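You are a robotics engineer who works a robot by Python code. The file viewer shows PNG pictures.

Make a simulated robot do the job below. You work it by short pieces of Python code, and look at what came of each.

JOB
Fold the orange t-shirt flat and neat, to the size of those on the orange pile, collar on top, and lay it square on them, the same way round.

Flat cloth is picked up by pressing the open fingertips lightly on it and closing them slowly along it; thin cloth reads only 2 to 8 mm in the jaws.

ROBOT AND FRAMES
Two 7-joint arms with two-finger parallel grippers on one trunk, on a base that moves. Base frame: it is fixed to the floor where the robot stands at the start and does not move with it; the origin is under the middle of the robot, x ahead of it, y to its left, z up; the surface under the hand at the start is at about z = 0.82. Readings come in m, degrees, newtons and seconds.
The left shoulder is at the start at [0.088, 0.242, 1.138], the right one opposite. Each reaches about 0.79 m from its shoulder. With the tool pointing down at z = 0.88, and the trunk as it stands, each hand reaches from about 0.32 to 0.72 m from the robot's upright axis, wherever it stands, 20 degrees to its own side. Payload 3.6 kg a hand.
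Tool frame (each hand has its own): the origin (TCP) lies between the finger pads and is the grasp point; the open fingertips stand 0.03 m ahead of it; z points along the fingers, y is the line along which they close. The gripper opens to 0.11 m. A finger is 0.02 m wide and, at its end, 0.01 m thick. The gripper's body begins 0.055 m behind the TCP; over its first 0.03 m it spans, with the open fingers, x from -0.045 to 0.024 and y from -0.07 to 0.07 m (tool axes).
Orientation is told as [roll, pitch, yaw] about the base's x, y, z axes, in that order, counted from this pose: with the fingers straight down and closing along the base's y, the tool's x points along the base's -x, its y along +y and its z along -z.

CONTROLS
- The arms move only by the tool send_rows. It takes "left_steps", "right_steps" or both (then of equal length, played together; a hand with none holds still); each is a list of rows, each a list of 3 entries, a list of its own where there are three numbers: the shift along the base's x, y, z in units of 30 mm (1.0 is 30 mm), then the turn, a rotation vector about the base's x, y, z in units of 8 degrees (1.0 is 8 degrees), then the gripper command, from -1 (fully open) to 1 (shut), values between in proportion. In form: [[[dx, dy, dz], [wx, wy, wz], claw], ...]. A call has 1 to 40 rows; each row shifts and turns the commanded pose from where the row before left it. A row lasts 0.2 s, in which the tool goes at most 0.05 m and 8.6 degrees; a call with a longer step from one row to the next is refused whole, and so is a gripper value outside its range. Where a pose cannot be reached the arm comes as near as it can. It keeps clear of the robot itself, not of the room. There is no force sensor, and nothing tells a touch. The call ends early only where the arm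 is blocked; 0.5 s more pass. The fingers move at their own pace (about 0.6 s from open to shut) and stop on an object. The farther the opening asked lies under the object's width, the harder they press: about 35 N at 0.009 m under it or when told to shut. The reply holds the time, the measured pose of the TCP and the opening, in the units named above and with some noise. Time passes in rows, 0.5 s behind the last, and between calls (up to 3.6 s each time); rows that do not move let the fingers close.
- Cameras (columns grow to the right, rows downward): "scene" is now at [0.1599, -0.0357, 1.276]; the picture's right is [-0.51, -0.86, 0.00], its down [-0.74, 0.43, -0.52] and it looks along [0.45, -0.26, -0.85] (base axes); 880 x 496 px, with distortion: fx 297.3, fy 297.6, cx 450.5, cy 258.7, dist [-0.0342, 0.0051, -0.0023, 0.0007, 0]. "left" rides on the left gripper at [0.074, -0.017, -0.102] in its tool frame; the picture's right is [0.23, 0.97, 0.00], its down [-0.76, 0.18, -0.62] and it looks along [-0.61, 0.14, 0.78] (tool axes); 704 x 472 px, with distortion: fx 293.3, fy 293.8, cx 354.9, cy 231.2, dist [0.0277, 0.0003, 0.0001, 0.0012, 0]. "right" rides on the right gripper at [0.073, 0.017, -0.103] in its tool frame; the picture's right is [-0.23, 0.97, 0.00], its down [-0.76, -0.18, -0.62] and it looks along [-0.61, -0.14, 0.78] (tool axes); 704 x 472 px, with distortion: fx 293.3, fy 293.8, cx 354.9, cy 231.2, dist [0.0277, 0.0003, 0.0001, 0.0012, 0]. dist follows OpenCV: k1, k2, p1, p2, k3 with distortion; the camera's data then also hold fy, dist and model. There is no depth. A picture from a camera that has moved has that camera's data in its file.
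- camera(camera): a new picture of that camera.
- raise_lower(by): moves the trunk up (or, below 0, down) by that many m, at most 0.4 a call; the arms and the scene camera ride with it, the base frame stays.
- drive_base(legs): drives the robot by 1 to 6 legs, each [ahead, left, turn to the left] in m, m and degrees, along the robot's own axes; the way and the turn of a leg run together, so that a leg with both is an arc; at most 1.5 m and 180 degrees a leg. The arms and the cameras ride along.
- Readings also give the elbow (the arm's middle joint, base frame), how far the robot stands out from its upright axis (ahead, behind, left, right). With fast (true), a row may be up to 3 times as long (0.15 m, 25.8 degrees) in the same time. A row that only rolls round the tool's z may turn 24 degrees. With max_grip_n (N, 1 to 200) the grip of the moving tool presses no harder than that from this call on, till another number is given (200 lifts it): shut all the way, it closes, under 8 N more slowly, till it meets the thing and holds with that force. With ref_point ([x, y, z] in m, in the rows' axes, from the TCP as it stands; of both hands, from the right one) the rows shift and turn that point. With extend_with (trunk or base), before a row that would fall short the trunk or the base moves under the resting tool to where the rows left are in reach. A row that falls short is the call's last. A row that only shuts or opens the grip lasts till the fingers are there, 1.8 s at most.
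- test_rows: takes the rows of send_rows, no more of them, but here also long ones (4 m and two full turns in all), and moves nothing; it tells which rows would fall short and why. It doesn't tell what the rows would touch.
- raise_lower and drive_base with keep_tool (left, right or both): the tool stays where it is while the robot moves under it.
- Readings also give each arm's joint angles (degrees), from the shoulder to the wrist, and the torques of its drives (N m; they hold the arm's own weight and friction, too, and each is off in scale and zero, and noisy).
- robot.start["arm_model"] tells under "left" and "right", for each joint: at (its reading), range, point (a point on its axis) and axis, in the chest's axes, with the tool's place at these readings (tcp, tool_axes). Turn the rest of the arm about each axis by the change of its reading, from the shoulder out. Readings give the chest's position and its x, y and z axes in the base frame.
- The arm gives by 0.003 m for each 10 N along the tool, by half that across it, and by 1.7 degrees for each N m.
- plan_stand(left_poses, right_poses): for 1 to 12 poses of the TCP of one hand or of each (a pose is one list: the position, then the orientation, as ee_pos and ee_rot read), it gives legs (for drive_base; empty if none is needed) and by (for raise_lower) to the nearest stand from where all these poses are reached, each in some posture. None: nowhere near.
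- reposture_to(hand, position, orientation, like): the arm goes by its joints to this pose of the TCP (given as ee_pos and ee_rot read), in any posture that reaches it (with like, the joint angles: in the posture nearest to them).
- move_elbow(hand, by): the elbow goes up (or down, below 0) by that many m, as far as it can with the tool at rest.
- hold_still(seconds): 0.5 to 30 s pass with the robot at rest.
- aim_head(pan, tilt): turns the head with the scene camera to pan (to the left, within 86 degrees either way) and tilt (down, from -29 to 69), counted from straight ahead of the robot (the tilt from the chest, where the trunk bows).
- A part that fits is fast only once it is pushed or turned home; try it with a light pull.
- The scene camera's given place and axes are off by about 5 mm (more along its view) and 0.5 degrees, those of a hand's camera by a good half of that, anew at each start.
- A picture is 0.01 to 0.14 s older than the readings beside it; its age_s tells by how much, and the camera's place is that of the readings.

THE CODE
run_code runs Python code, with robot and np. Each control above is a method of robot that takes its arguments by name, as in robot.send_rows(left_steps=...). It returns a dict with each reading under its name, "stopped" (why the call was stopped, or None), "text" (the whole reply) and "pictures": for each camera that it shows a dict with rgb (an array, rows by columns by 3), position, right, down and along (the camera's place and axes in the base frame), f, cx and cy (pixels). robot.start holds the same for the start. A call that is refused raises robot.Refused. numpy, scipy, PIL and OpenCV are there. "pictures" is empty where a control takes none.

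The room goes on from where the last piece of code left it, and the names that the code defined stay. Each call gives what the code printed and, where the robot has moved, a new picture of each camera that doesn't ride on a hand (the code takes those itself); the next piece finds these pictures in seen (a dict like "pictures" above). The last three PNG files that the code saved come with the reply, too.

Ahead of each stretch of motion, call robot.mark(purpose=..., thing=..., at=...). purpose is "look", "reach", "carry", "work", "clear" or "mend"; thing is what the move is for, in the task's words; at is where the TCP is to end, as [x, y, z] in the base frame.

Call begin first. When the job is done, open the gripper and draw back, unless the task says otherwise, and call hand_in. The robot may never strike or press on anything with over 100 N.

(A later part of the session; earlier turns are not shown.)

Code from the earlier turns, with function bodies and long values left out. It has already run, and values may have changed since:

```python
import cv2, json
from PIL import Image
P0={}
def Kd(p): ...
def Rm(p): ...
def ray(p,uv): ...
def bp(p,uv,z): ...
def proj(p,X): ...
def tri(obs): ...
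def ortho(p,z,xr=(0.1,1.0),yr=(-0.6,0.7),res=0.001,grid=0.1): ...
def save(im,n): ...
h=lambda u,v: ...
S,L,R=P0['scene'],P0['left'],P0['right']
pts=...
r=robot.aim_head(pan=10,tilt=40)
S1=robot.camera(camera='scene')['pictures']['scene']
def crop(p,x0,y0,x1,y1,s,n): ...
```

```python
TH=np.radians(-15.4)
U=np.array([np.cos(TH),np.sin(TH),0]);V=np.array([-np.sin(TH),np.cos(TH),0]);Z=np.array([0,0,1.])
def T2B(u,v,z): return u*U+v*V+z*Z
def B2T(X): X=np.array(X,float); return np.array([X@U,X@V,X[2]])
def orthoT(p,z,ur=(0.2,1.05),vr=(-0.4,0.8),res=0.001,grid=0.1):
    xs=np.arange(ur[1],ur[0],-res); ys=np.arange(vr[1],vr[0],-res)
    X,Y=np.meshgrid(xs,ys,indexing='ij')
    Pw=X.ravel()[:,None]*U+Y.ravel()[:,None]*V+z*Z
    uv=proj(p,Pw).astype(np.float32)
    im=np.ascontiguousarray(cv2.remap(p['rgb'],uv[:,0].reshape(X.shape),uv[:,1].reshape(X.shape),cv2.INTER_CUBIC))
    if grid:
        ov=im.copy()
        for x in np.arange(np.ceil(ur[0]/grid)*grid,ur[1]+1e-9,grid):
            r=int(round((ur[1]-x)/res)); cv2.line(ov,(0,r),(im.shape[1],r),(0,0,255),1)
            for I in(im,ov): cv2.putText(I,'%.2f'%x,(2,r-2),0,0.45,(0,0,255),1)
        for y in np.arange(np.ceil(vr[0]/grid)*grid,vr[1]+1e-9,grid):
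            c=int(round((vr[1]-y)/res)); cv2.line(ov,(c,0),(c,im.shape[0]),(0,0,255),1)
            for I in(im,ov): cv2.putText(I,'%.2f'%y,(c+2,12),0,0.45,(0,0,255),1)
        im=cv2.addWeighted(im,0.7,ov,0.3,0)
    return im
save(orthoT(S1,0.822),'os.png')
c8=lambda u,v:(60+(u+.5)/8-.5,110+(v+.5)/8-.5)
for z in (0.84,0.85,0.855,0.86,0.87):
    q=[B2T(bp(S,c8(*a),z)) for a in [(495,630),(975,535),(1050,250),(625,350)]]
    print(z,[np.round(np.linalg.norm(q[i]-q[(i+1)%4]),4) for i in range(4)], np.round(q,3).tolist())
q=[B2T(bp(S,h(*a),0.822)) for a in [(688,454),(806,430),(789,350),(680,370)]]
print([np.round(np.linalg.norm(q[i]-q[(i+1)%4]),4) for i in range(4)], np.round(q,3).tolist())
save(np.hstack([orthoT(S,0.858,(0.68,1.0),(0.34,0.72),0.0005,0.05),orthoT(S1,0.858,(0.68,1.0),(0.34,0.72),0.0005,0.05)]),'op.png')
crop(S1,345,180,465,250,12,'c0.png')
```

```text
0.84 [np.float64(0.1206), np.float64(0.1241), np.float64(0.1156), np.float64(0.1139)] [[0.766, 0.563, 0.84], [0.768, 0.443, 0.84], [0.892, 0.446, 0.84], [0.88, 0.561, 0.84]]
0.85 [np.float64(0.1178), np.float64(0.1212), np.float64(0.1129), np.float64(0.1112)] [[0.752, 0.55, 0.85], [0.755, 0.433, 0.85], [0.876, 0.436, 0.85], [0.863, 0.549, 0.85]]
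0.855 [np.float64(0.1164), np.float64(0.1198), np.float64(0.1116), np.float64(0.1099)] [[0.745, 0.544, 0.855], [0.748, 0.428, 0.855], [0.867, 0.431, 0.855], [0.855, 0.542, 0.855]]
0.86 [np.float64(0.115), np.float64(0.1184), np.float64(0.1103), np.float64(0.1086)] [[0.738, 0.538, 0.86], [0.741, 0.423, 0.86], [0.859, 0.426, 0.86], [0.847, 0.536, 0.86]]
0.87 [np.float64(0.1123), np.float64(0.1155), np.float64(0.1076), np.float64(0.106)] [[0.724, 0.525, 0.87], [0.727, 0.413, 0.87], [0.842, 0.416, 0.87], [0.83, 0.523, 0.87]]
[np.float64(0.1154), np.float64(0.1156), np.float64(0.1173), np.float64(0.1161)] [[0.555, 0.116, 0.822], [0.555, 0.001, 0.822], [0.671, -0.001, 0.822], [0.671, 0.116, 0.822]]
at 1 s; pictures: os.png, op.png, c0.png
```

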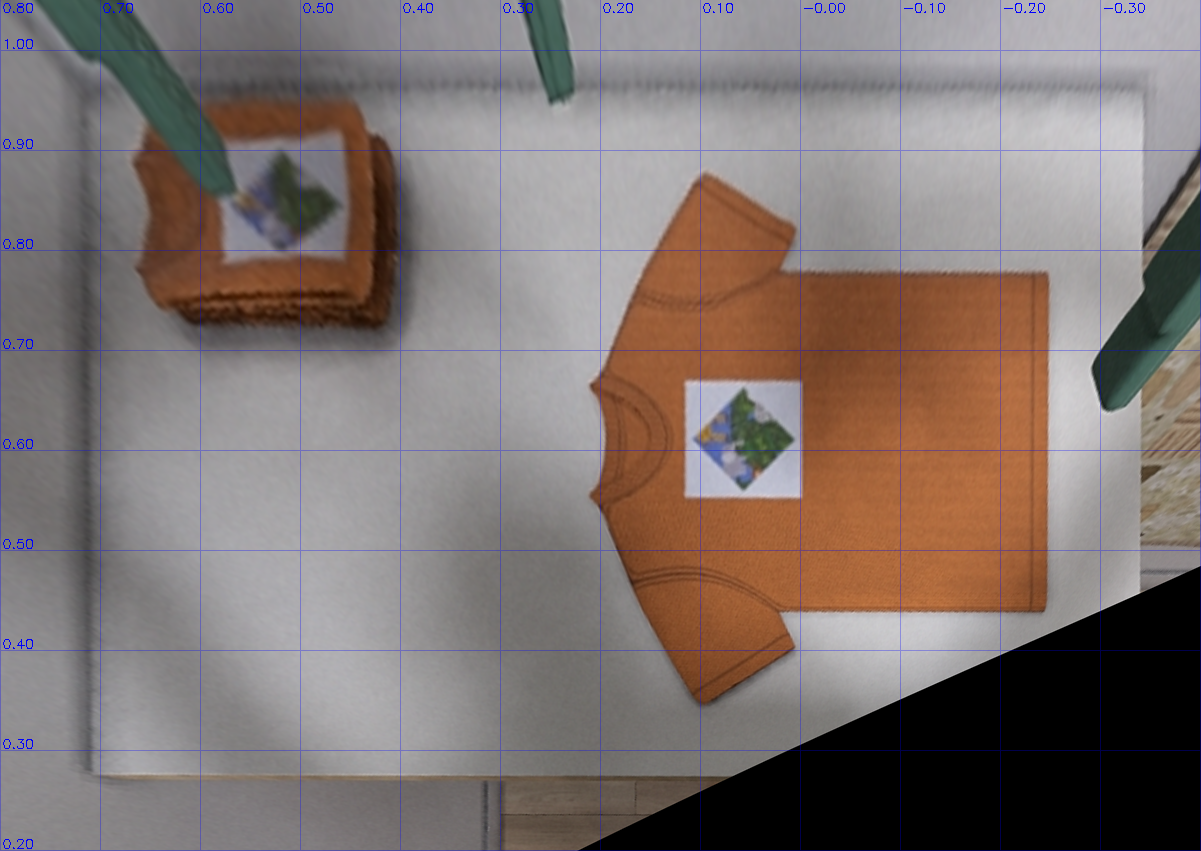

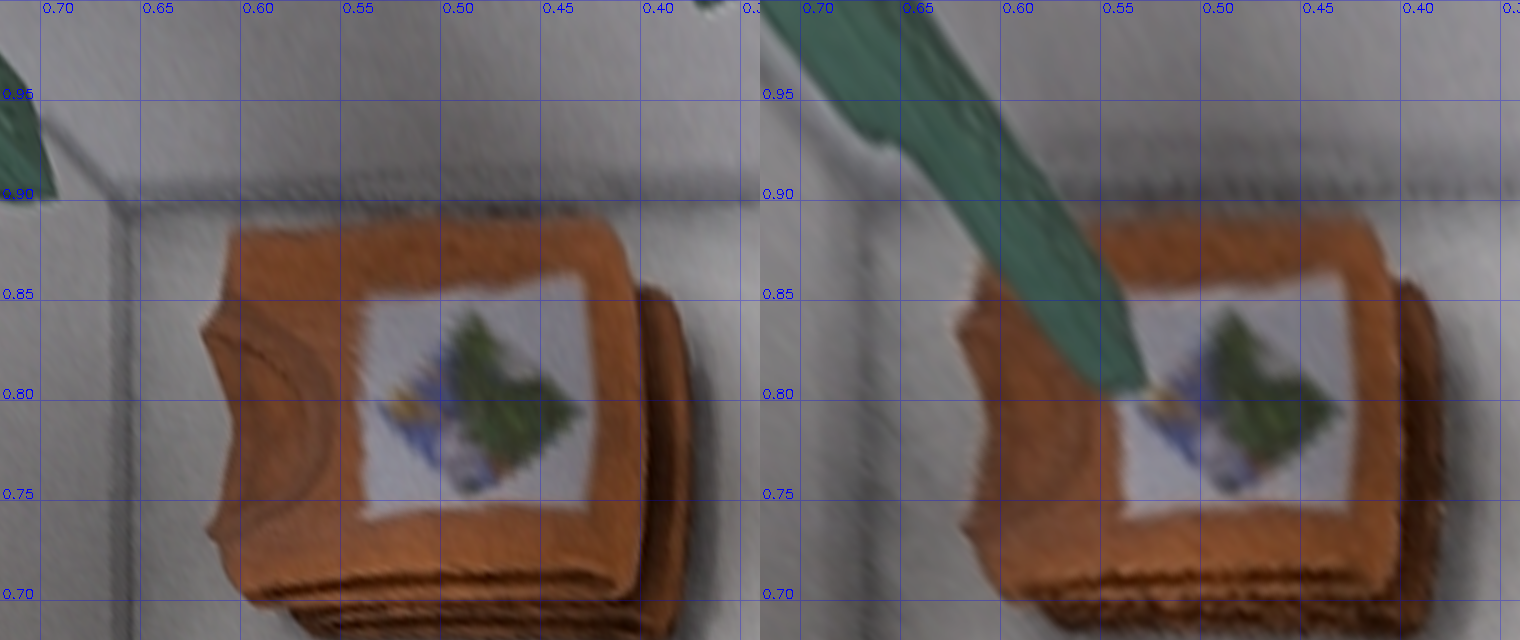

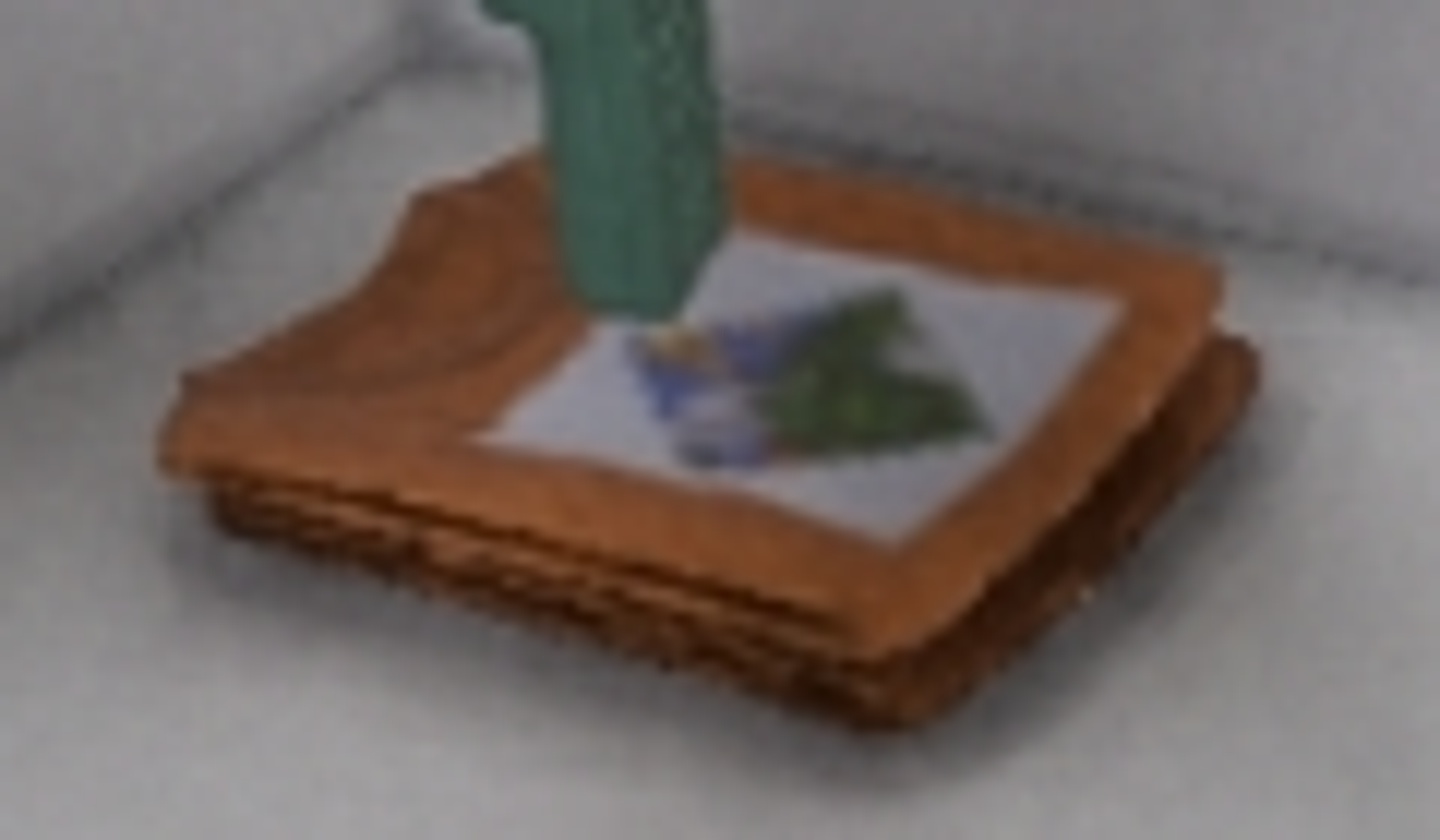

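```python
from scipy.spatial.transform import Rotation as Rot
R0=np.diag([-1.,1,-1])
def rpy2R(rpy): return Rot.from_euler('xyz',rpy,degrees=True).as_matrix()@R0
def R2rpy(Rt): return Rot.from_matrix(Rt@R0.T).as_euler('xyz',degrees=True)
def pose(u,v,z,rpy): return list(map(float,T2B(u,v,z)))+list(rpy)
for name,lp,rp in [('down both',[pose(.87,.6,1.08,[0,0,-15]),pose(.87,.42,.89,[0,0,-15])],[pose(.73,.6,1.08,[0,0,-15]),pose(.73,.42,.89,[0,0,-15])]),
  ('tilt both',[pose(.86,.59,1.04,[0,-50,-15]),pose(.73,.59,.88,[0,-50,-15])],[pose(.86,.44,1.04,[0,-50,10]),pose(.73,.44,.88,[0,-50,10])]),
  ('left only',[pose(.8,.6,1.08,[0,0,-15]),pose(.8,.42,.89,[0,0,-15])],None),
  ('left only2',[pose(.87,.6,.89,[0,0,-15])],None),
  ('left near',[pose(.85,.24,.85,[0,0,-15])],None)]:
    try:
        r=robot.plan_stand(left_poses=lp,right_poses=rp) if rp else robot.plan_stand(left_poses=lp)
        print(name,r['text'])
    except Exception as e: print(name,e)
print(robot.test_rows(left_steps=[[[12,0,-10],[0,0,0],-1]])['text'])
save(np.hstack([orthoT(S,0.0,(-0.3,1.0),(-1.0,0.9),0.0025,0.2),orthoT(S1,0.0,(-0.3,1.0),(-1.0,0.9),0.0025,0.2)]),'of.png')
```

```text
down both legs: None
by: None
tilt both legs: [[0.3, 0.375, 0.0], [0.0, 0.0, -15.0]]
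by: 0.1
left only legs: [[0.225, 0.225, 0.0], [0.0, 0.0, -60.0]]
by: 0.0
left only2 legs: [[0.3, 0.375, 0.0], [0.0, 0.0, -60.0]]
by: 0.1
left near legs: [[0.15, 0.0, 0.0], [0.0, 0.0, -60.0]]
by: 0.0
left hand would fall short: row 1 (row 1: the arm is stretched; short by 0.22 m and 0.0 degrees; no clear posture reaches the last pose from here; it does with the base 0.2 m ahead and 0.0 to the left and the trunk moved by -0.15; with extend_with the robot looks for a place from which the rows are in reach)
at 1 s; pictures: scene, of.png
```

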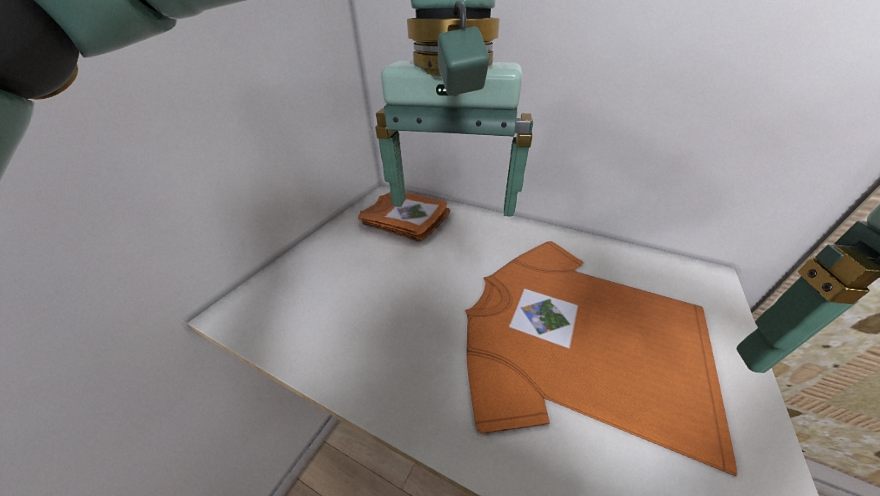

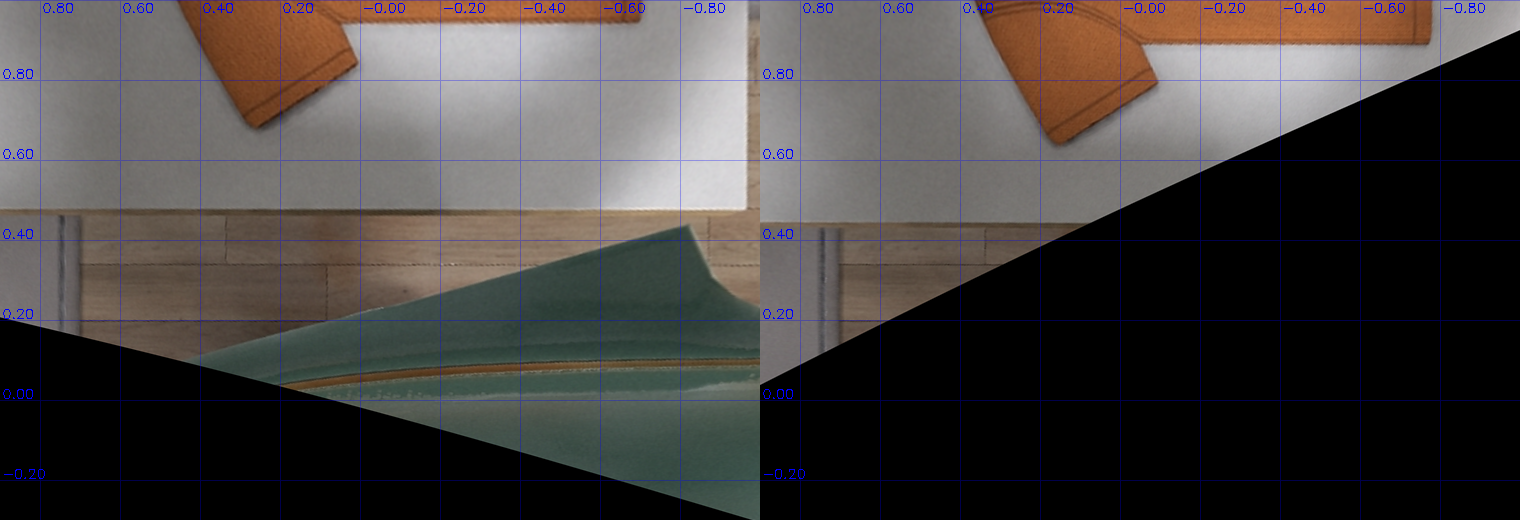

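```python
from scipy.optimize import least_squares
AM=robot.start['arm_model']
def fk_chest(side,q):
    m=AM[side]; Rr=np.eye(3); t=np.zeros(3); pts=[];axs=[]
    for i in range(7):
        a=np.array(m['axis'][i],float);a/=np.linalg.norm(a); p=np.array(m['point'][i])
        pts.append(Rr@p+t);axs.append(Rr@a)
        Ri=Rot.from_rotvec(a*np.radians(q[i]-m['at'][i])).as_matrix()
        t=Rr@(p-Ri@p)+t; Rr=Rr@Ri
    return Rr@np.array(m['tcp'])+t, Rr@np.array(m['tool_axes']).T, np.array(pts), np.array(axs)
def chest_of(r): return np.array(r['chest position']),np.array(r['chest axes']).T
C0=chest_of(robot.start)
def chest_at(u,v,hd,C=None,base0=(0.0007,-0.0026,-0.2)):
    # chest if the base stood at table coords (u,v) with heading hd (deg, from +u)
    p,Rc=C0 if C is None else C
    Rz=Rot.from_euler('z',np.degrees(TH)+hd,degrees=True).as_matrix()
    return T2B(u,v,0)+Rz@p, Rz@Rc
def fk(side,q,C):
    p,Rt,pts,axs=fk_chest(side,q); return C[0]+C[1]@p, C[1]@Rt, C[0]+pts@C[1].T, axs@C[1].T
def ik(side,pos,Rt,C,q0,w=0.0005):
    rg=np.array(AM[side]['range'],float); q0=np.clip(np.array(q0,float),rg[:,0]+1.01,rg[:,1]-1.01)
    def f(q):
        p,Rq,_,_=fk(side,q,C)
        return np.r_[(p-pos)*10,Rot.from_matrix(Rq@Rt.T).as_rotvec()*2,w*np.radians(q-q0)*10]
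    s=least_squares(f,q0,bounds=(rg[:,0]+1,rg[:,1]-1),max_nfev=60)
    p,Rq,pts,_=fk(side,s.x,C)
    return s.x,np.linalg.norm(p-pos),np.degrees(np.linalg.norm(Rot.from_matrix(Rq@Rt.T).as_rotvec())),pts
def toolR(yaw,tilt=0,tiltdir=0):
    # yaw about own axis counted from table axes; then fingers lean by tilt toward tiltdir (deg from +u)
    d=np.cos(np.radians(tiltdir))*U+np.sin(np.radians(tiltdir))*V
    ax=np.cross(-Z,d)
    return Rot.from_rotvec(ax*np.radians(tilt)).as_matrix()@rpy2R([0,0,np.degrees(TH)+yaw])
st=robot.start
for s in('left','right'):
    p,Rq,pts,_=fk(s,st[s+'_joint angles'],C0);print(s,p.round(4),R2rpy(Rq).round(1),pts[3].round(3))
def state():
    return robot.camera(camera='scene')
rr=state(); print(list(rr.keys()))
# emulate base at u=.07,v=-.03, square to table, by moving targets into the present stand
def emu(pos,Rt,u0,v0,hd):
    Rz=Rot.from_euler('z',np.degrees(TH)+hd,degrees=True).as_matrix()
    return Rz.T@(pos-T2B(u0,v0,0)),Rz.T@Rt
def long_rows(p,Rc,wps):
    rows=[]
    for (p2,R2,g) in wps:
        rows.append([list(map(float,(p2-p)/0.03)),list(map(float,Rot.from_matrix(R2@Rc.T).as_rotvec(degrees=True)/8)),g]);p,Rc=p2,R2
    return rows
for s,v in(('left',0.165),('right',-0.233)):
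  for yaw in(90,-90):
    w=[(T2B(.69,v,.90),toolR(yaw)),(T2B(.703,v,.85),toolR(yaw)),(T2B(.72,v,1.23),toolR(yaw,30)),(T2B(.55,v,1.05),toolR(yaw,35)),(T2B(.37,v,.85),toolR(yaw,45))]
    w=[emu(a,b,.07,-.03,0)+(-1,) for a,b in w]
    rows=long_rows(np.array(st[s+'_ee_pos']),rpy2R(st[s+'_ee_rot']),w)
    print(s,yaw,robot.test_rows(**{s+'_steps':rows})['text'])
```

```text
left [0.4725 0.0638 1.165 ] [-0.1 -0.4 -0.1] [0.34  0.318 1.308]
right [ 0.3343 -0.241   1.1393] [ 0.2 -0.4 -0.2] [ 0.253 -0.496  1.218]
['stopped', 'text', 'taken', 'pictures']
left 90 left hand would fall short: row 4, 5 (row 4: joint 3, 7 at its end (1 is at the shoulder); short by 0.075 m and 2.0 degrees; the last pose is in reach with the trunk moved by 0.1 m; with extend_with the robot looks for a place from which the rows are in reach)
left -90 left hand would fall short: row 5 (row 5: joint 4 at its end (1 is at the shoulder); short by 0.21 m and 8.0 degrees; the last pose is in reach with the trunk moved by 0.1 m; with extend_with the robot looks for a place from which the rows are in reach)
right 90 right hand would fall short: row 1, 2, 3, 4, 5 (row 1: joint 7 at its end (1 is at the shoulder); short by 0.279 m and 68.0 degrees; the last pose is in reach with the trunk moved by 0.1 m; with extend_with the robot looks for a place from which the rows are in reach)
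right -90 right hand would fall short: row 5 (row 5: joint 4, 5 at its end (1 is at the shoulder); short by 0.212 m and 8.0 degrees; the last pose is in reach with the trunk moved by 0.1 m; with extend_with the robot looks for a place from which the rows are in reach)
at 1 s; pictures: scene
```

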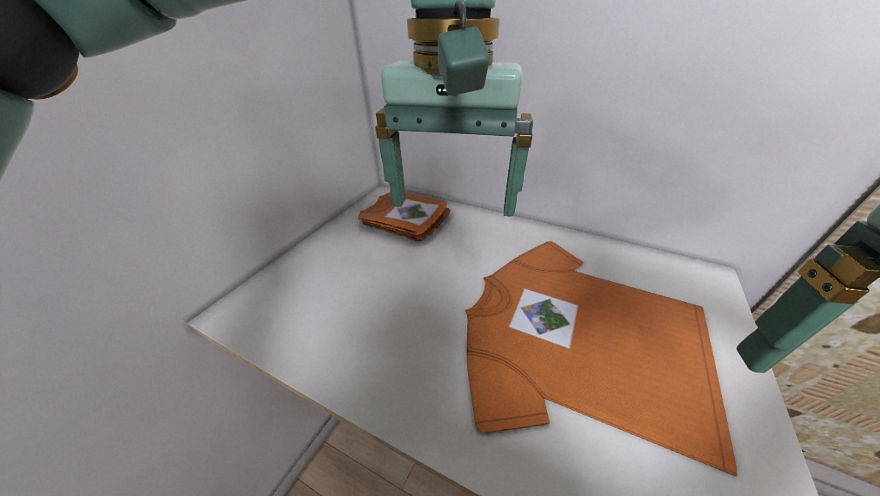

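```python
from scipy.spatial.transform import Slerp
from scipy.interpolate import PchipInterpolator
ST=dict(robot.start)
def G(w): return float(np.clip(1-2*w/0.11,-1,1))
def cur(s): return np.array(ST[s+'_ee_pos'],float),rpy2R(ST[s+'_ee_rot'])
WID={'left':0.11,'right':0.11}
def path(s,wps,start=None,smooth=True):
    # wps: (row index, pos, R, opening); returns per-row poses
    p0,R0_=cur(s) if start is None else start[:2]
    w0=WID[s] if start is None or len(start)<3 else start[2]
    ts=[0]+[w[0] for w in wps]; Ps=np.array([p0]+[w[1] for w in wps]); Rs=Rot.from_matrix([R0_]+[w[2] for w in wps]); Ws=[w0]+[w[3] for w in wps]
    t=np.arange(1,ts[-1]+1)
    if smooth:
        f=PchipInterpolator([-1]+ts+[ts[-1]+1],np.vstack([Ps[:1],Ps,Ps[-1:]])); P=f(t)
        g=PchipInterpolator([-1]+ts+[ts[-1]+1],[0]+list(range(len(ts)))+[len(ts)-1])(t)
    else:
        P=np.stack([np.interp(t,ts,Ps[:,i]) for i in range(3)],1); g=np.interp(t,ts,range(len(ts)))
    RR=Slerp(range(len(ts)),Rs)(np.clip(g,0,len(ts)-1)).as_matrix()
    W=np.interp(t,ts,Ws)
    return [(P[i],RR[i],W[i]) for i in range(len(t))]
def to_rows(s,poses,start=None):
    p,Rc=cur(s) if start is None else start[:2]
    return long_rows(p,Rc,[(a,b,G(w)) for a,b,w in poses])
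def maxstep(rows): return round(max(np.linalg.norm(r[0])*.03 for r in rows),4),round(max(np.linalg.norm(r[1])*8 for r in rows),2)
def upd(r):
    for k,v in r.items():
        if k!='pictures': ST[k]=v
def brief():
    for s in('left','right'):
        print(s,'uvz',B2T(ST[s+'_ee_pos']).round(4),'rpy',ST[s+'_ee_rot'],'w',ST[s+'_width'],'q',ST[s+'_joint angles'],'elb',B2T(ST[s+'_elbow']).round(3))
    print('t',ST['time'],'stopped',ST['stopped'])
def run(left=None,right=None,test=False,quiet=False,**kw):
    a={}
    if left is not None: a['left_steps']=to_rows('left',left)
    if right is not None: a['right_steps']=to_rows('right',right)
    if test:
        print({k:maxstep(v) for k,v in a.items()},robot.test_rows(**a)['text']);return
    r=robot.send_rows(**a,**kw);upd(r)
    if left is not None: WID['left']=left[-1][2]
    if right is not None: WID['right']=right[-1][2]
    if not quiet: brief()
    if r['stopped']: print(r['text'])
    return r
for u0 in(.04,.06):
 for uend,tl in((.41,30),(.41,20),(.43,35)):
  L_={}
  for s,v in(('left',0.165),('right',-0.233)):
    yaw=-90
    w=[(T2B(.69,v,.90),toolR(yaw)),(T2B(.703,v,.85),toolR(yaw)),(T2B(.72,v,1.0),toolR(yaw,10)),(T2B(.78,v,1.22),toolR(yaw,35)),(T2B(.68,v,1.12),toolR(yaw,35)),(T2B(.58,v,1.02),toolR(yaw,35)),(T2B(.48,v,.92),toolR(yaw,tl)),(T2B(uend,v,.86),toolR(yaw,tl))]
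    w=[emu(a,b,u0,-.035,0)+(-1,) for a,b in w]
    L_[s+'_steps']=long_rows(*cur(s),w)
  print(u0,uend,tl,robot.test_rows(**L_)['text'])
```

```text
0.04 0.41 30 left hand would fall short: row 8 (row 8: joint 4 at its end (1 is at the shoulder); short by 0.05 m and 0.0 degrees; the last pose is in reach with the trunk moved by 0.05 m; with extend_with the robot looks for a place from which the rows are in reach)
right hand would fall short: row 8 (row 8: joint 4, 5 at its end (1 is at the shoulder); short by 0.047 m and 0.0 degrees; the last pose is in reach with the trunk moved by 0.05 m; with extend_with the robot looks for a place from which the rows are in reach)
0.04 0.41 20 every row is in reach
0.04 0.43 35 left hand would fall short: row 8 (row 8: joint 4 at its end (1 is at the shoulder); short by 0.046 m and 0.0 degrees; the last pose is in reach with the trunk moved by 0.05 m; with extend_with the robot looks for a place from which the rows are in reach)
right hand would fall short: row 8 (row 8: joint 3, 4, 5 at its end (1 is at the shoulder); short by 0.055 m and 0.0 degrees; the last pose is in reach with the trunk moved by 0.05 m; with extend_with the robot looks for a place from which the rows are in reach)
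0.06 0.41 30 left hand would fall short: row 8 (row 8: joint 4 at its end (1 is at the shoulder); short by 0.086 m and 0.0 degrees; the last pose is in reach with the trunk moved by 0.05 m; with extend_with the robot looks for a place from which the rows are in reach)
right hand would fall short: row 8 (row 8: joint 4, 5 at its end (1 is at the shoulder); short by 0.086 m and 0.0 degrees; the last pose is in reach with the trunk moved by 0.05 m; with extend_with the robot looks for a place from which the rows are in reach)
0.06 0.41 20 left hand would fall short: row 8 (row 8: joint 4 at its end (1 is at the shoulder); short by 0.04 m and 0.0 degrees; the last pose is in reach with the trunk moved by 0.05 m; with extend_with the robot looks for a place from which the rows are in reach)
right hand would fall short: row 8 (row 8: joint 4, 5 at its end (1 is at the shoulder); short by 0.04 m and 0.0 degrees; the last pose is in reach with the trunk moved by 0.05 m; with extend_with the robot looks for a place from which the rows are in reach)
0.06 0.43 35 left hand would fall short: row 7, 8 (row 7: joint 4 at its end (1 is at the shoulder); short by 0.013 m and 0.0 degrees; the last pose is in reach with the trunk moved by 0.05 m; with extend_with the robot looks for a place from which the rows are in reach)
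right hand would fall short: row 7, 8 (row 7: joint 4, 5 at its end (1 is at the shoulder); short by 0.013 m and 0.0 degrees; the last pose is in reach with the trunk moved by 0.05 m; with extend_with the robot looks for a place from which the rows are in reach)
at 1 s; pictures: scene
```

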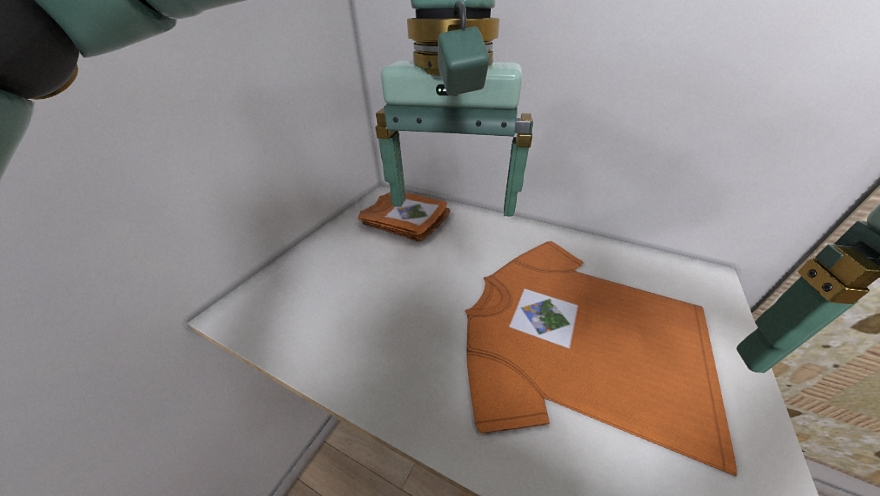

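```python
robot.mark(purpose="reach",thing="orange t-shirt",at=list(map(float,T2B(.703,.165,.85))))
r=robot.drive_base(legs=[[0.032,-0.040,-15.2]]);upd(r)
r=robot.aim_head(pan=0,tilt=48);upd(r);print(r['text'])
def shot(c='scene'): return robot.camera(camera=c)['pictures'][c]
S2=shot();save(orthoT(S2,0.822),'os.png')
```

```text
time: 4.2
left_ee_pos: [0.5003, -0.1081, 1.1647]
left_ee_rot: [-0.1, -0.3, -15.5]
left_width: 0.11
left_joint angles: [135.8, 19.4, -97.3, 87.3, 162.1, -118.3, 107.3]
left_joint torques: [13.57, 2.35, 5.21, -1.97, -0.03, 0.33, 0.07]
left_elbow: [0.439, 0.1718, 1.3079]
right_ee_pos: [0.2865, -0.3652, 1.1392]
right_ee_rot: [0.2, -0.4, -15.6]
right_width: 0.11
right_joint angles: [124.3, 59.4, -73.0, 129.2, -110.4, 140.5, -156.5]
right_joint torques: [9.92, -2.59, 5.4, -3.29, 0.01, -0.01, 0.1]
right_elbow: [0.139, -0.5889, 1.218]
trunk travel left (down, up): [-0.255, 0.508]
robot x, y, heading: [0.0287, -0.0445, -15.5]
stands out: [0.53, 0.31, 0.38, 0.56]
chest position: [0.094, -0.0628, 1.1413]
chest axes: [[0.9463, -0.2603, -0.1916], [0.2653, 0.9642, 0.0001], [0.1847, -0.0509, 0.9815]]
head pan, tilt: [0.1, 48.0]
at 4 s; pictures: scene, os.png
```

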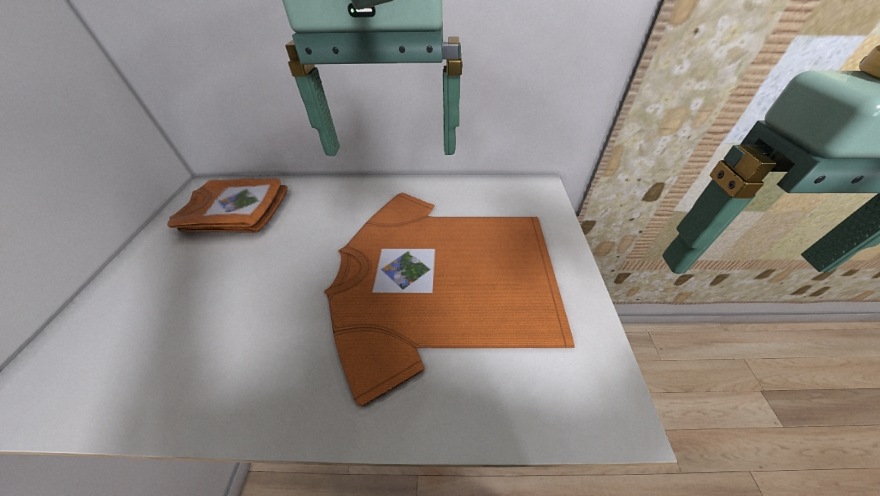

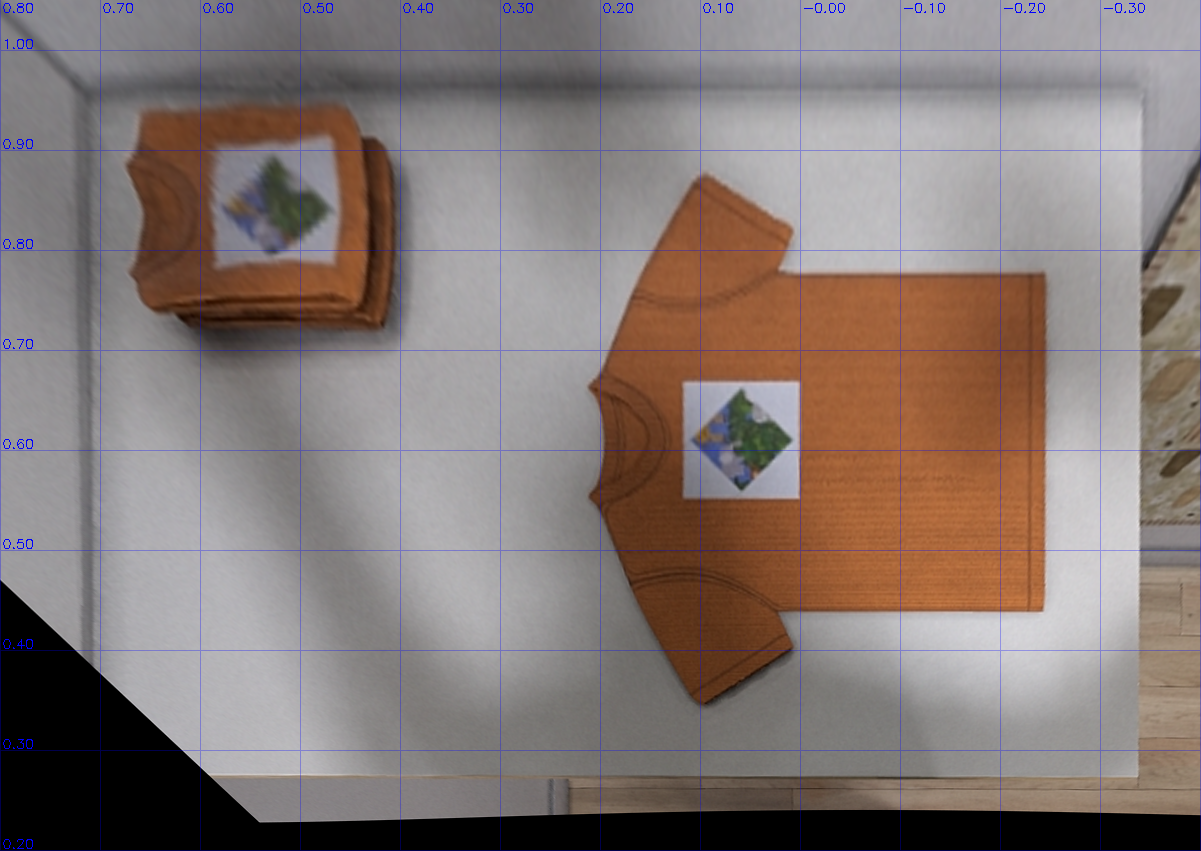

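```python
UF=0.702; VL=0.166; VR=-0.230
robot.mark(purpose="reach",thing="orange t-shirt: shoulder and hem on the far fold line",at=list(map(float,T2B(UF,VL,.85))))
Lp=path('left',[(17,T2B(UF,VL,.885),toolR(-90),0.056)])
Rp=path('right',[(17,T2B(UF,VR,.885),toolR(-90),0.056)])
run(Lp,Rp,test=True)
```

```text
{'left_steps': (np.float64(0.0322), np.float64(7.92)), 'right_steps': (np.float64(0.0369), np.float64(7.91))} every row is in reach
at 4 s; pictures: scene
```

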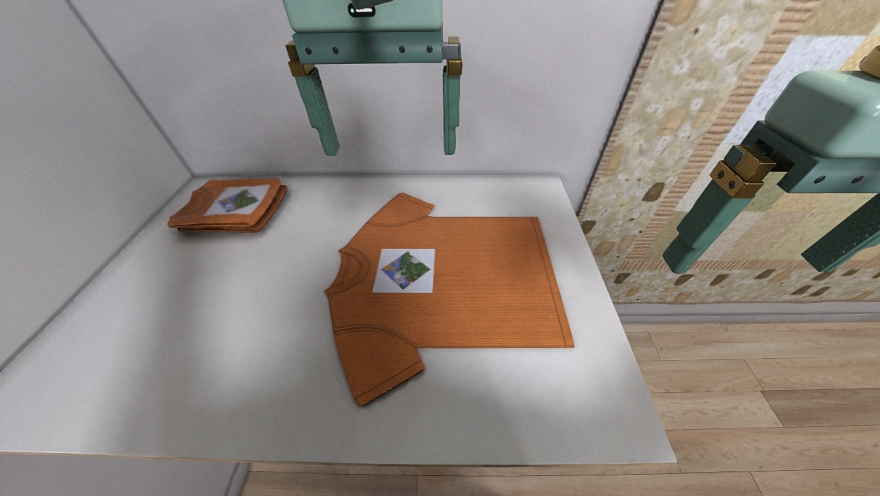

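```python
r=run(Lp,Rp)
print(ST['left_joint torques'],ST['right_joint torques'],ST['chest position'])
L1=shot('left');R1=shot('right');S3=shot()
save(np.hstack([L1['rgb'],R1['rgb']]),'h.png')
save(np.hstack([orthoT(L1,0.822,(0.55,0.87),(-0.02,0.3),0.0005,0.05),orthoT(R1,0.822,(0.55,0.87),(-0.38,-0.06),0.0005,0.05)]),'oh.png')
```

```text
left uvz [0.7015 0.1657 0.8849] rpy [0.1, -0.1, -105.4] w 0.056 q [87.6, 15.5, -69.4, 43.3, 105.5, -112.0, -28.3] elb [0.428 0.264 1.077]
right uvz [ 0.7012 -0.2295  0.8852] rpy [-0.1, 0.0, -105.6] w 0.056 q [90.5, 15.5, -77.8, 42.9, -138.2, 108.0, -97.9] elb [ 0.431 -0.333  1.088]
t 8.7 stopped None
[17.98, 1.65, 3.52, 3.3, -0.06, 0.3, 0.1] [21.02, 0.21, 4.82, 0.89, -0.01, -0.03, 0.04] [0.0941, -0.0627, 1.1417]
at 9 s; pictures: scene, h.png, oh.png
```

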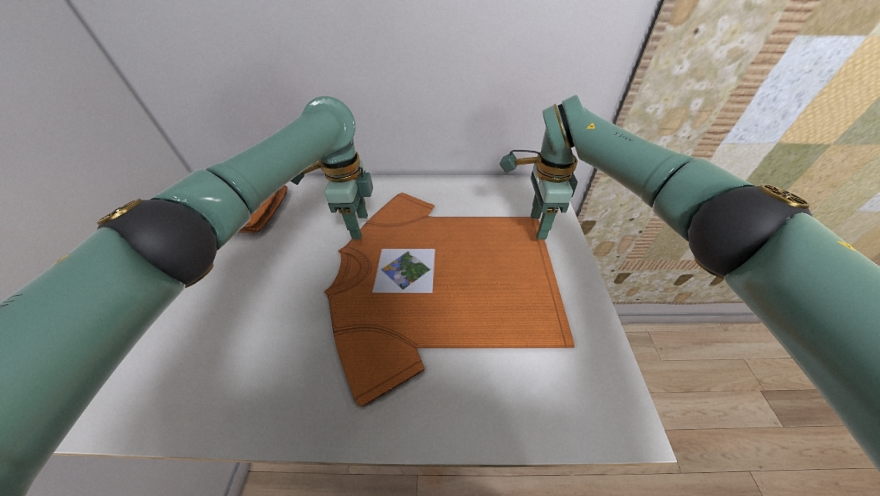

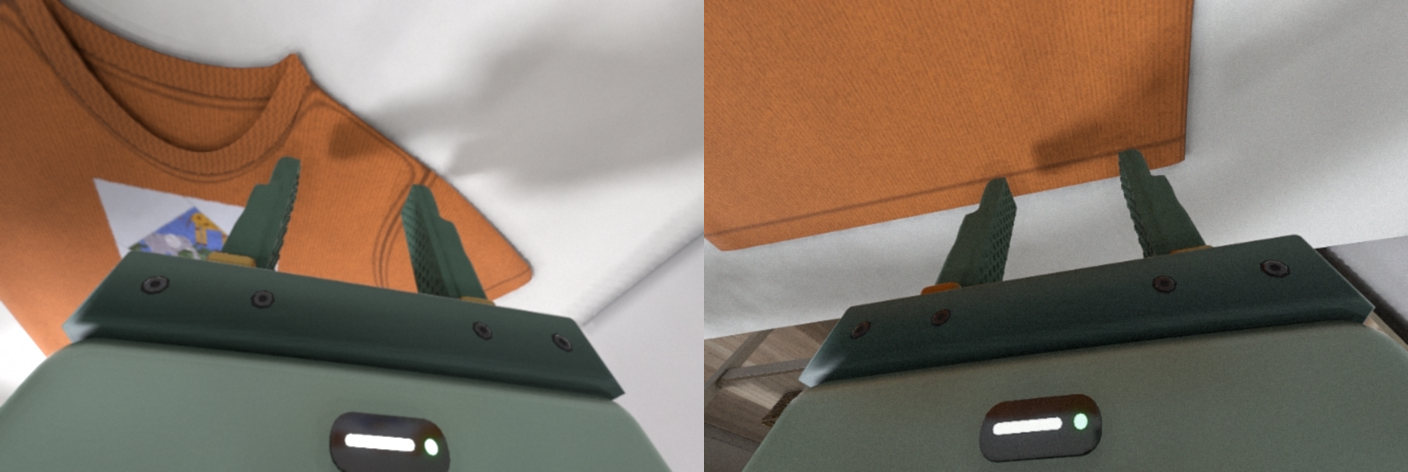

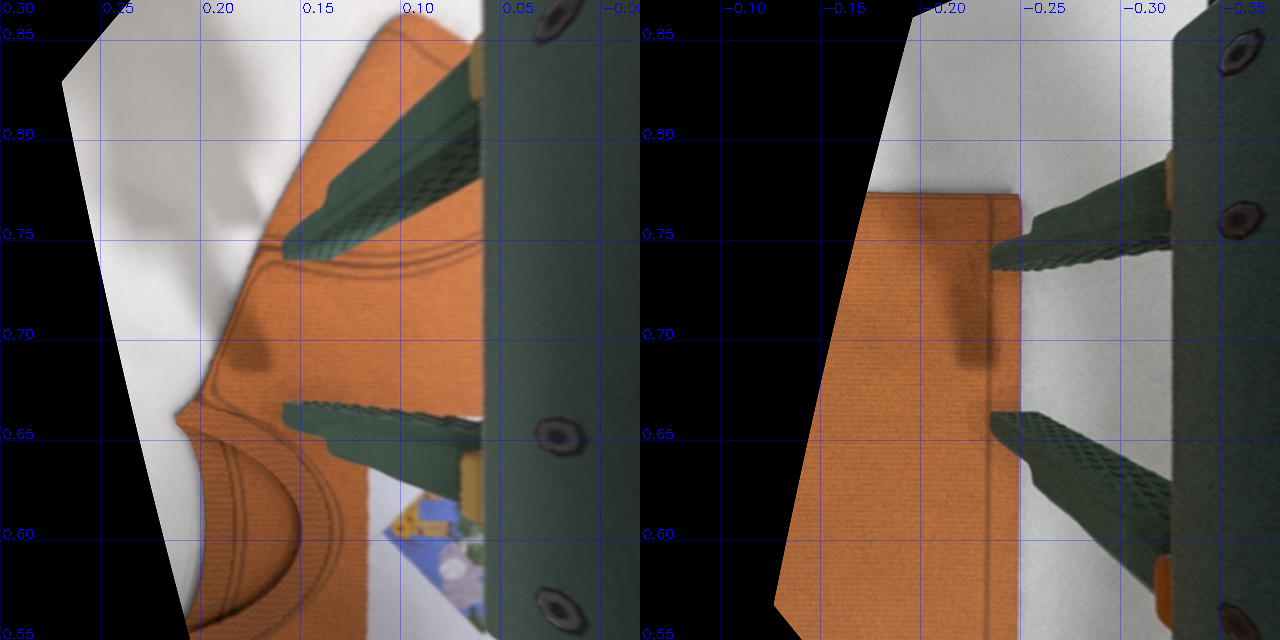

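```python
print('print corner',tri([(L,h(506,360)),(L1,(93,178))]))
print('collar tip',tri([(L,h(611,402)),(L1,(298,53))]))
print('hem far',tri([(R,h(601,550)),(R1,(1185-704,158))]))
print('hem near',tri([(R,h(567,218)),(R1,(10,248))]))
def jac(s):
    p,Rq,pts,axs=fk(s,ST[s+'_joint angles'],chest_of(ST))
    return np.cross(axs,p-pts)
def fz(s,t0):
    J=jac(s); d=np.array(ST[s+'_joint torques'])-t0
    return float(-(J[:,2]@d)/(J[:,2]@J[:,2]))
UF=0.698;VL=0.167;VR=-0.234
def both(z,n,w=0.056,**k):
    return run(path('left',[(n,T2B(UF,VL,z),toolR(-90),w)]),path('right',[(n,T2B(UF,VR,z),toolR(-90),w)]),**k)
both(0.858,4,quiet=True)
T0={s:np.array(ST[s+'_joint torques']) for s in('left','right')}
print(T0, jac('left')[:,2].round(3), jac('right')[:,2].round(3))
for z in(0.854,0.851):
    both(z,1,quiet=True)
    print(z,[(B2T(ST[s+'_ee_pos']).round(4).tolist(),round(fz(s,T0[s]),1),ST[s+'_joint torques']) for s in('left','right')],ST['time'])
L2=shot('left');R2=shot('right')
save(np.hstack([L2['rgb'],R2['rgb']]),'h.png')
```

```text
print corner (array([ 0.62427908, -0.02337794,  0.8925963 ]), [np.float64(0.0242), np.float64(0.0242)])
collar tip (array([0.69570488, 0.02794566, 0.82599113]), [np.float64(0.0022), np.float64(0.0022)])
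hem far (array([ 0.67977452, -0.44238348,  0.8190441 ]), [np.float64(0.0036), np.float64(0.0036)])
hem near (array([ 0.35736381, -0.34838689,  0.82115235]), [np.float64(0.0022), np.float64(0.0022)])
{'left': array([17.74,  2.03,  3.46,  3.51,  0.  ,  0.26,  0.12]), 'right': array([20.53, -0.41,  5.09,  1.22, -0.06, -0.09,  0.04])} [ 0.571 -0.011  0.191  0.108  0.     0.001  0.   ] [ 0.571 -0.009  0.196  0.072  0.     0.    -0.   ]
0.854 [([0.6978, 0.1671, 0.8544], 2.3, [16.61, 1.73, 2.91, 2.47, -0.28, 0.16, 0.03]), ([0.6973, -0.2338, 0.8566], 3.5, [18.53, -0.25, 4.37, 0.92, 0.05, -0.06, 0.09])] 11.2
0.851 [([0.6975, 0.1672, 0.8541], 7.2, [13.85, 1.49, 1.77, 2.0, -0.09, 0.23, 0.1]), ([0.6976, -0.2336, 0.8557], 14.3, [12.22, 0.12, 2.51, 0.68, 0.28, 0.43, 0.09])] 11.7
at 12 s; pictures: scene, h.png
```

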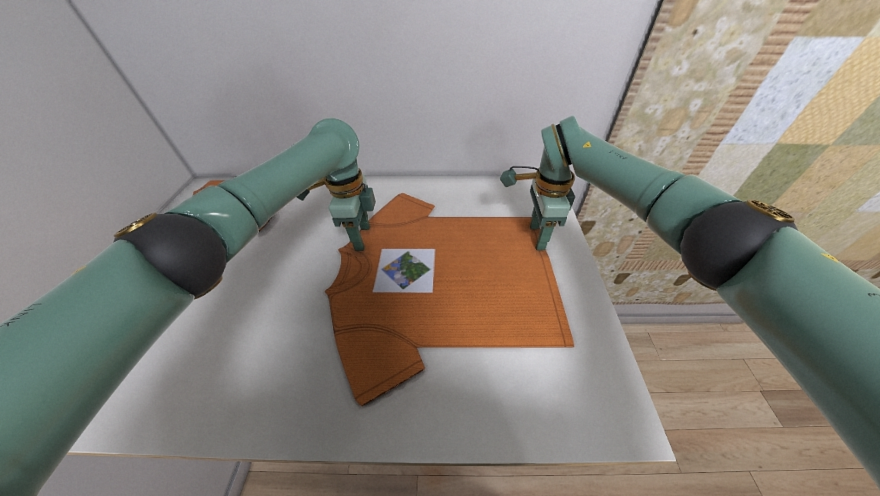

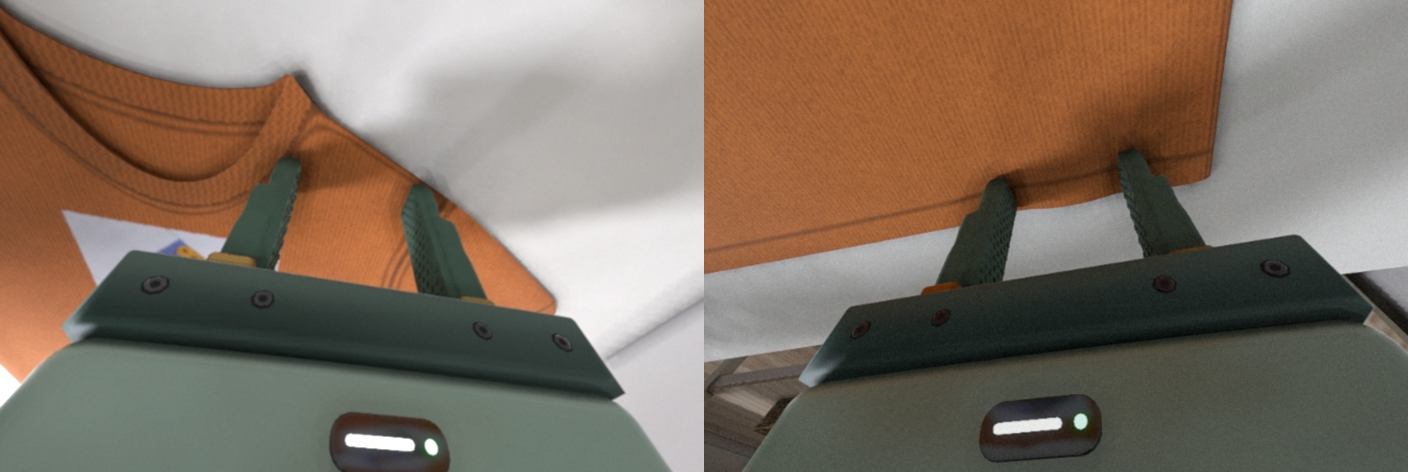

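```python
def raw(l=None,r_=None,**kw):
    a={}
    if l is not None:a['left_steps']=[[list(map(float,np.array(d)/0.03)),[0,0,0],G(w)] for d,w in l];WID['left']=l[-1][1]
    if r_ is not None:a['right_steps']=[[list(map(float,np.array(d)/0.03)),[0,0,0],G(w)] for d,w in r_];WID['right']=r_[-1][1]
    r=robot.send_rows(**a,**kw);upd(r)
    if r['stopped']:print(r['text'])
    return r
def forces(): print([(B2T(ST[s+'_ee_pos']).round(4).tolist(),round(fz(s,T0[s]),1),ST[s+'_width']) for s in('left','right')],ST['time'])
def hands(n='h.png'):
    global Lc,Rc_
    Lc=shot('left');Rc_=shot('right');save(np.hstack([Lc['rgb'],Rc_['rgb']]),n)
z3=np.zeros(3)
ws=[0.051,0.046,0.041]
raw([(z3,w) for w in ws],[(z3,w) for w in ws]);forces();hands()
```

```text
[([0.6973, 0.1671, 0.8541], 6.5, 0.0415), ([0.6979, -0.2333, 0.8557], 11.9, 0.0409)] 22.2
at 22 s; pictures: scene, h.png
```

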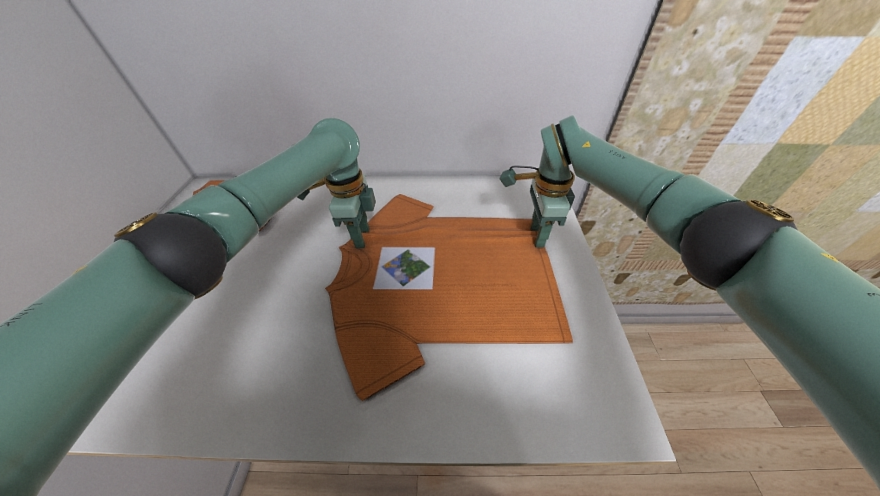

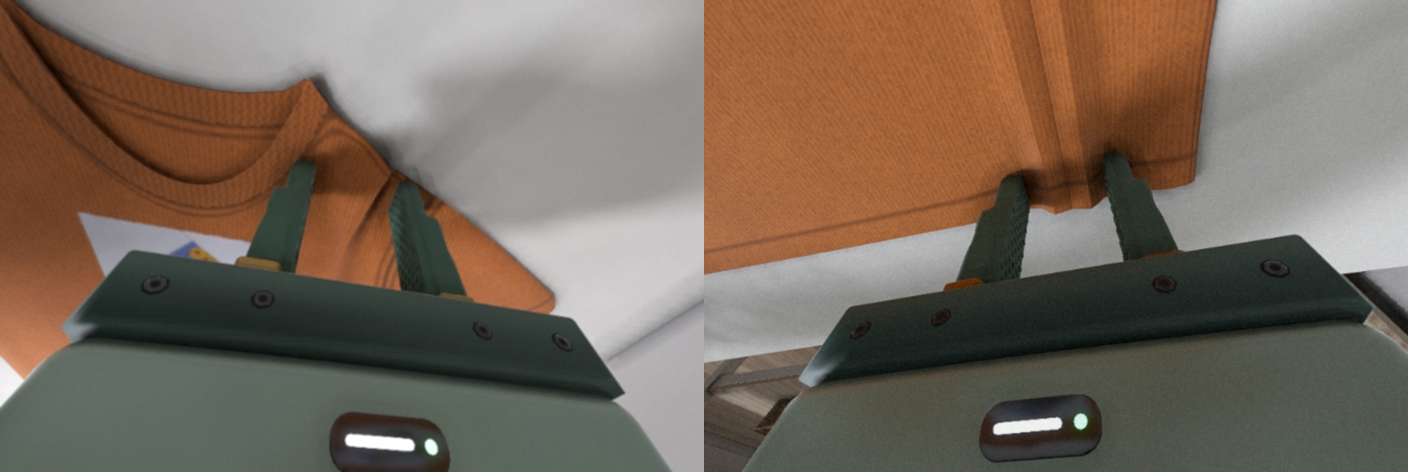

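```python
ws=[0.035,0.029,0.023,0.017,0.011,0.005,0,0,0]
raw([(z3,w) for w in ws],[(z3,w) for w in ws]);forces();hands('h0.png')
robot.mark(purpose="work",thing="orange t-shirt: lift it by the fold line to turn it face down",at=list(map(float,T2B(.78,VL,1.22))))
raw([(Z*d,0) for d in(.006,.01,.012,.012,.006)],[(Z*d,0) for d in(.008,.011,.012,.012,.006)]);forces();hands()
S4=shot();crop(S4,300,160,620,420,4,'c0.png')
```

```text
[([0.6976, 0.167, 0.8542], 7.1, 0.0037), ([0.6976, -0.2335, 0.8558], 13.0, 0.0066)] 30.2
[([0.6991, 0.1666, 0.896], -0.3, 0.0037), ([0.698, -0.2341, 0.898], -0.2, 0.0041)] 31.7
at 32 s; pictures: scene, h0.png, h.png, c0.png
```

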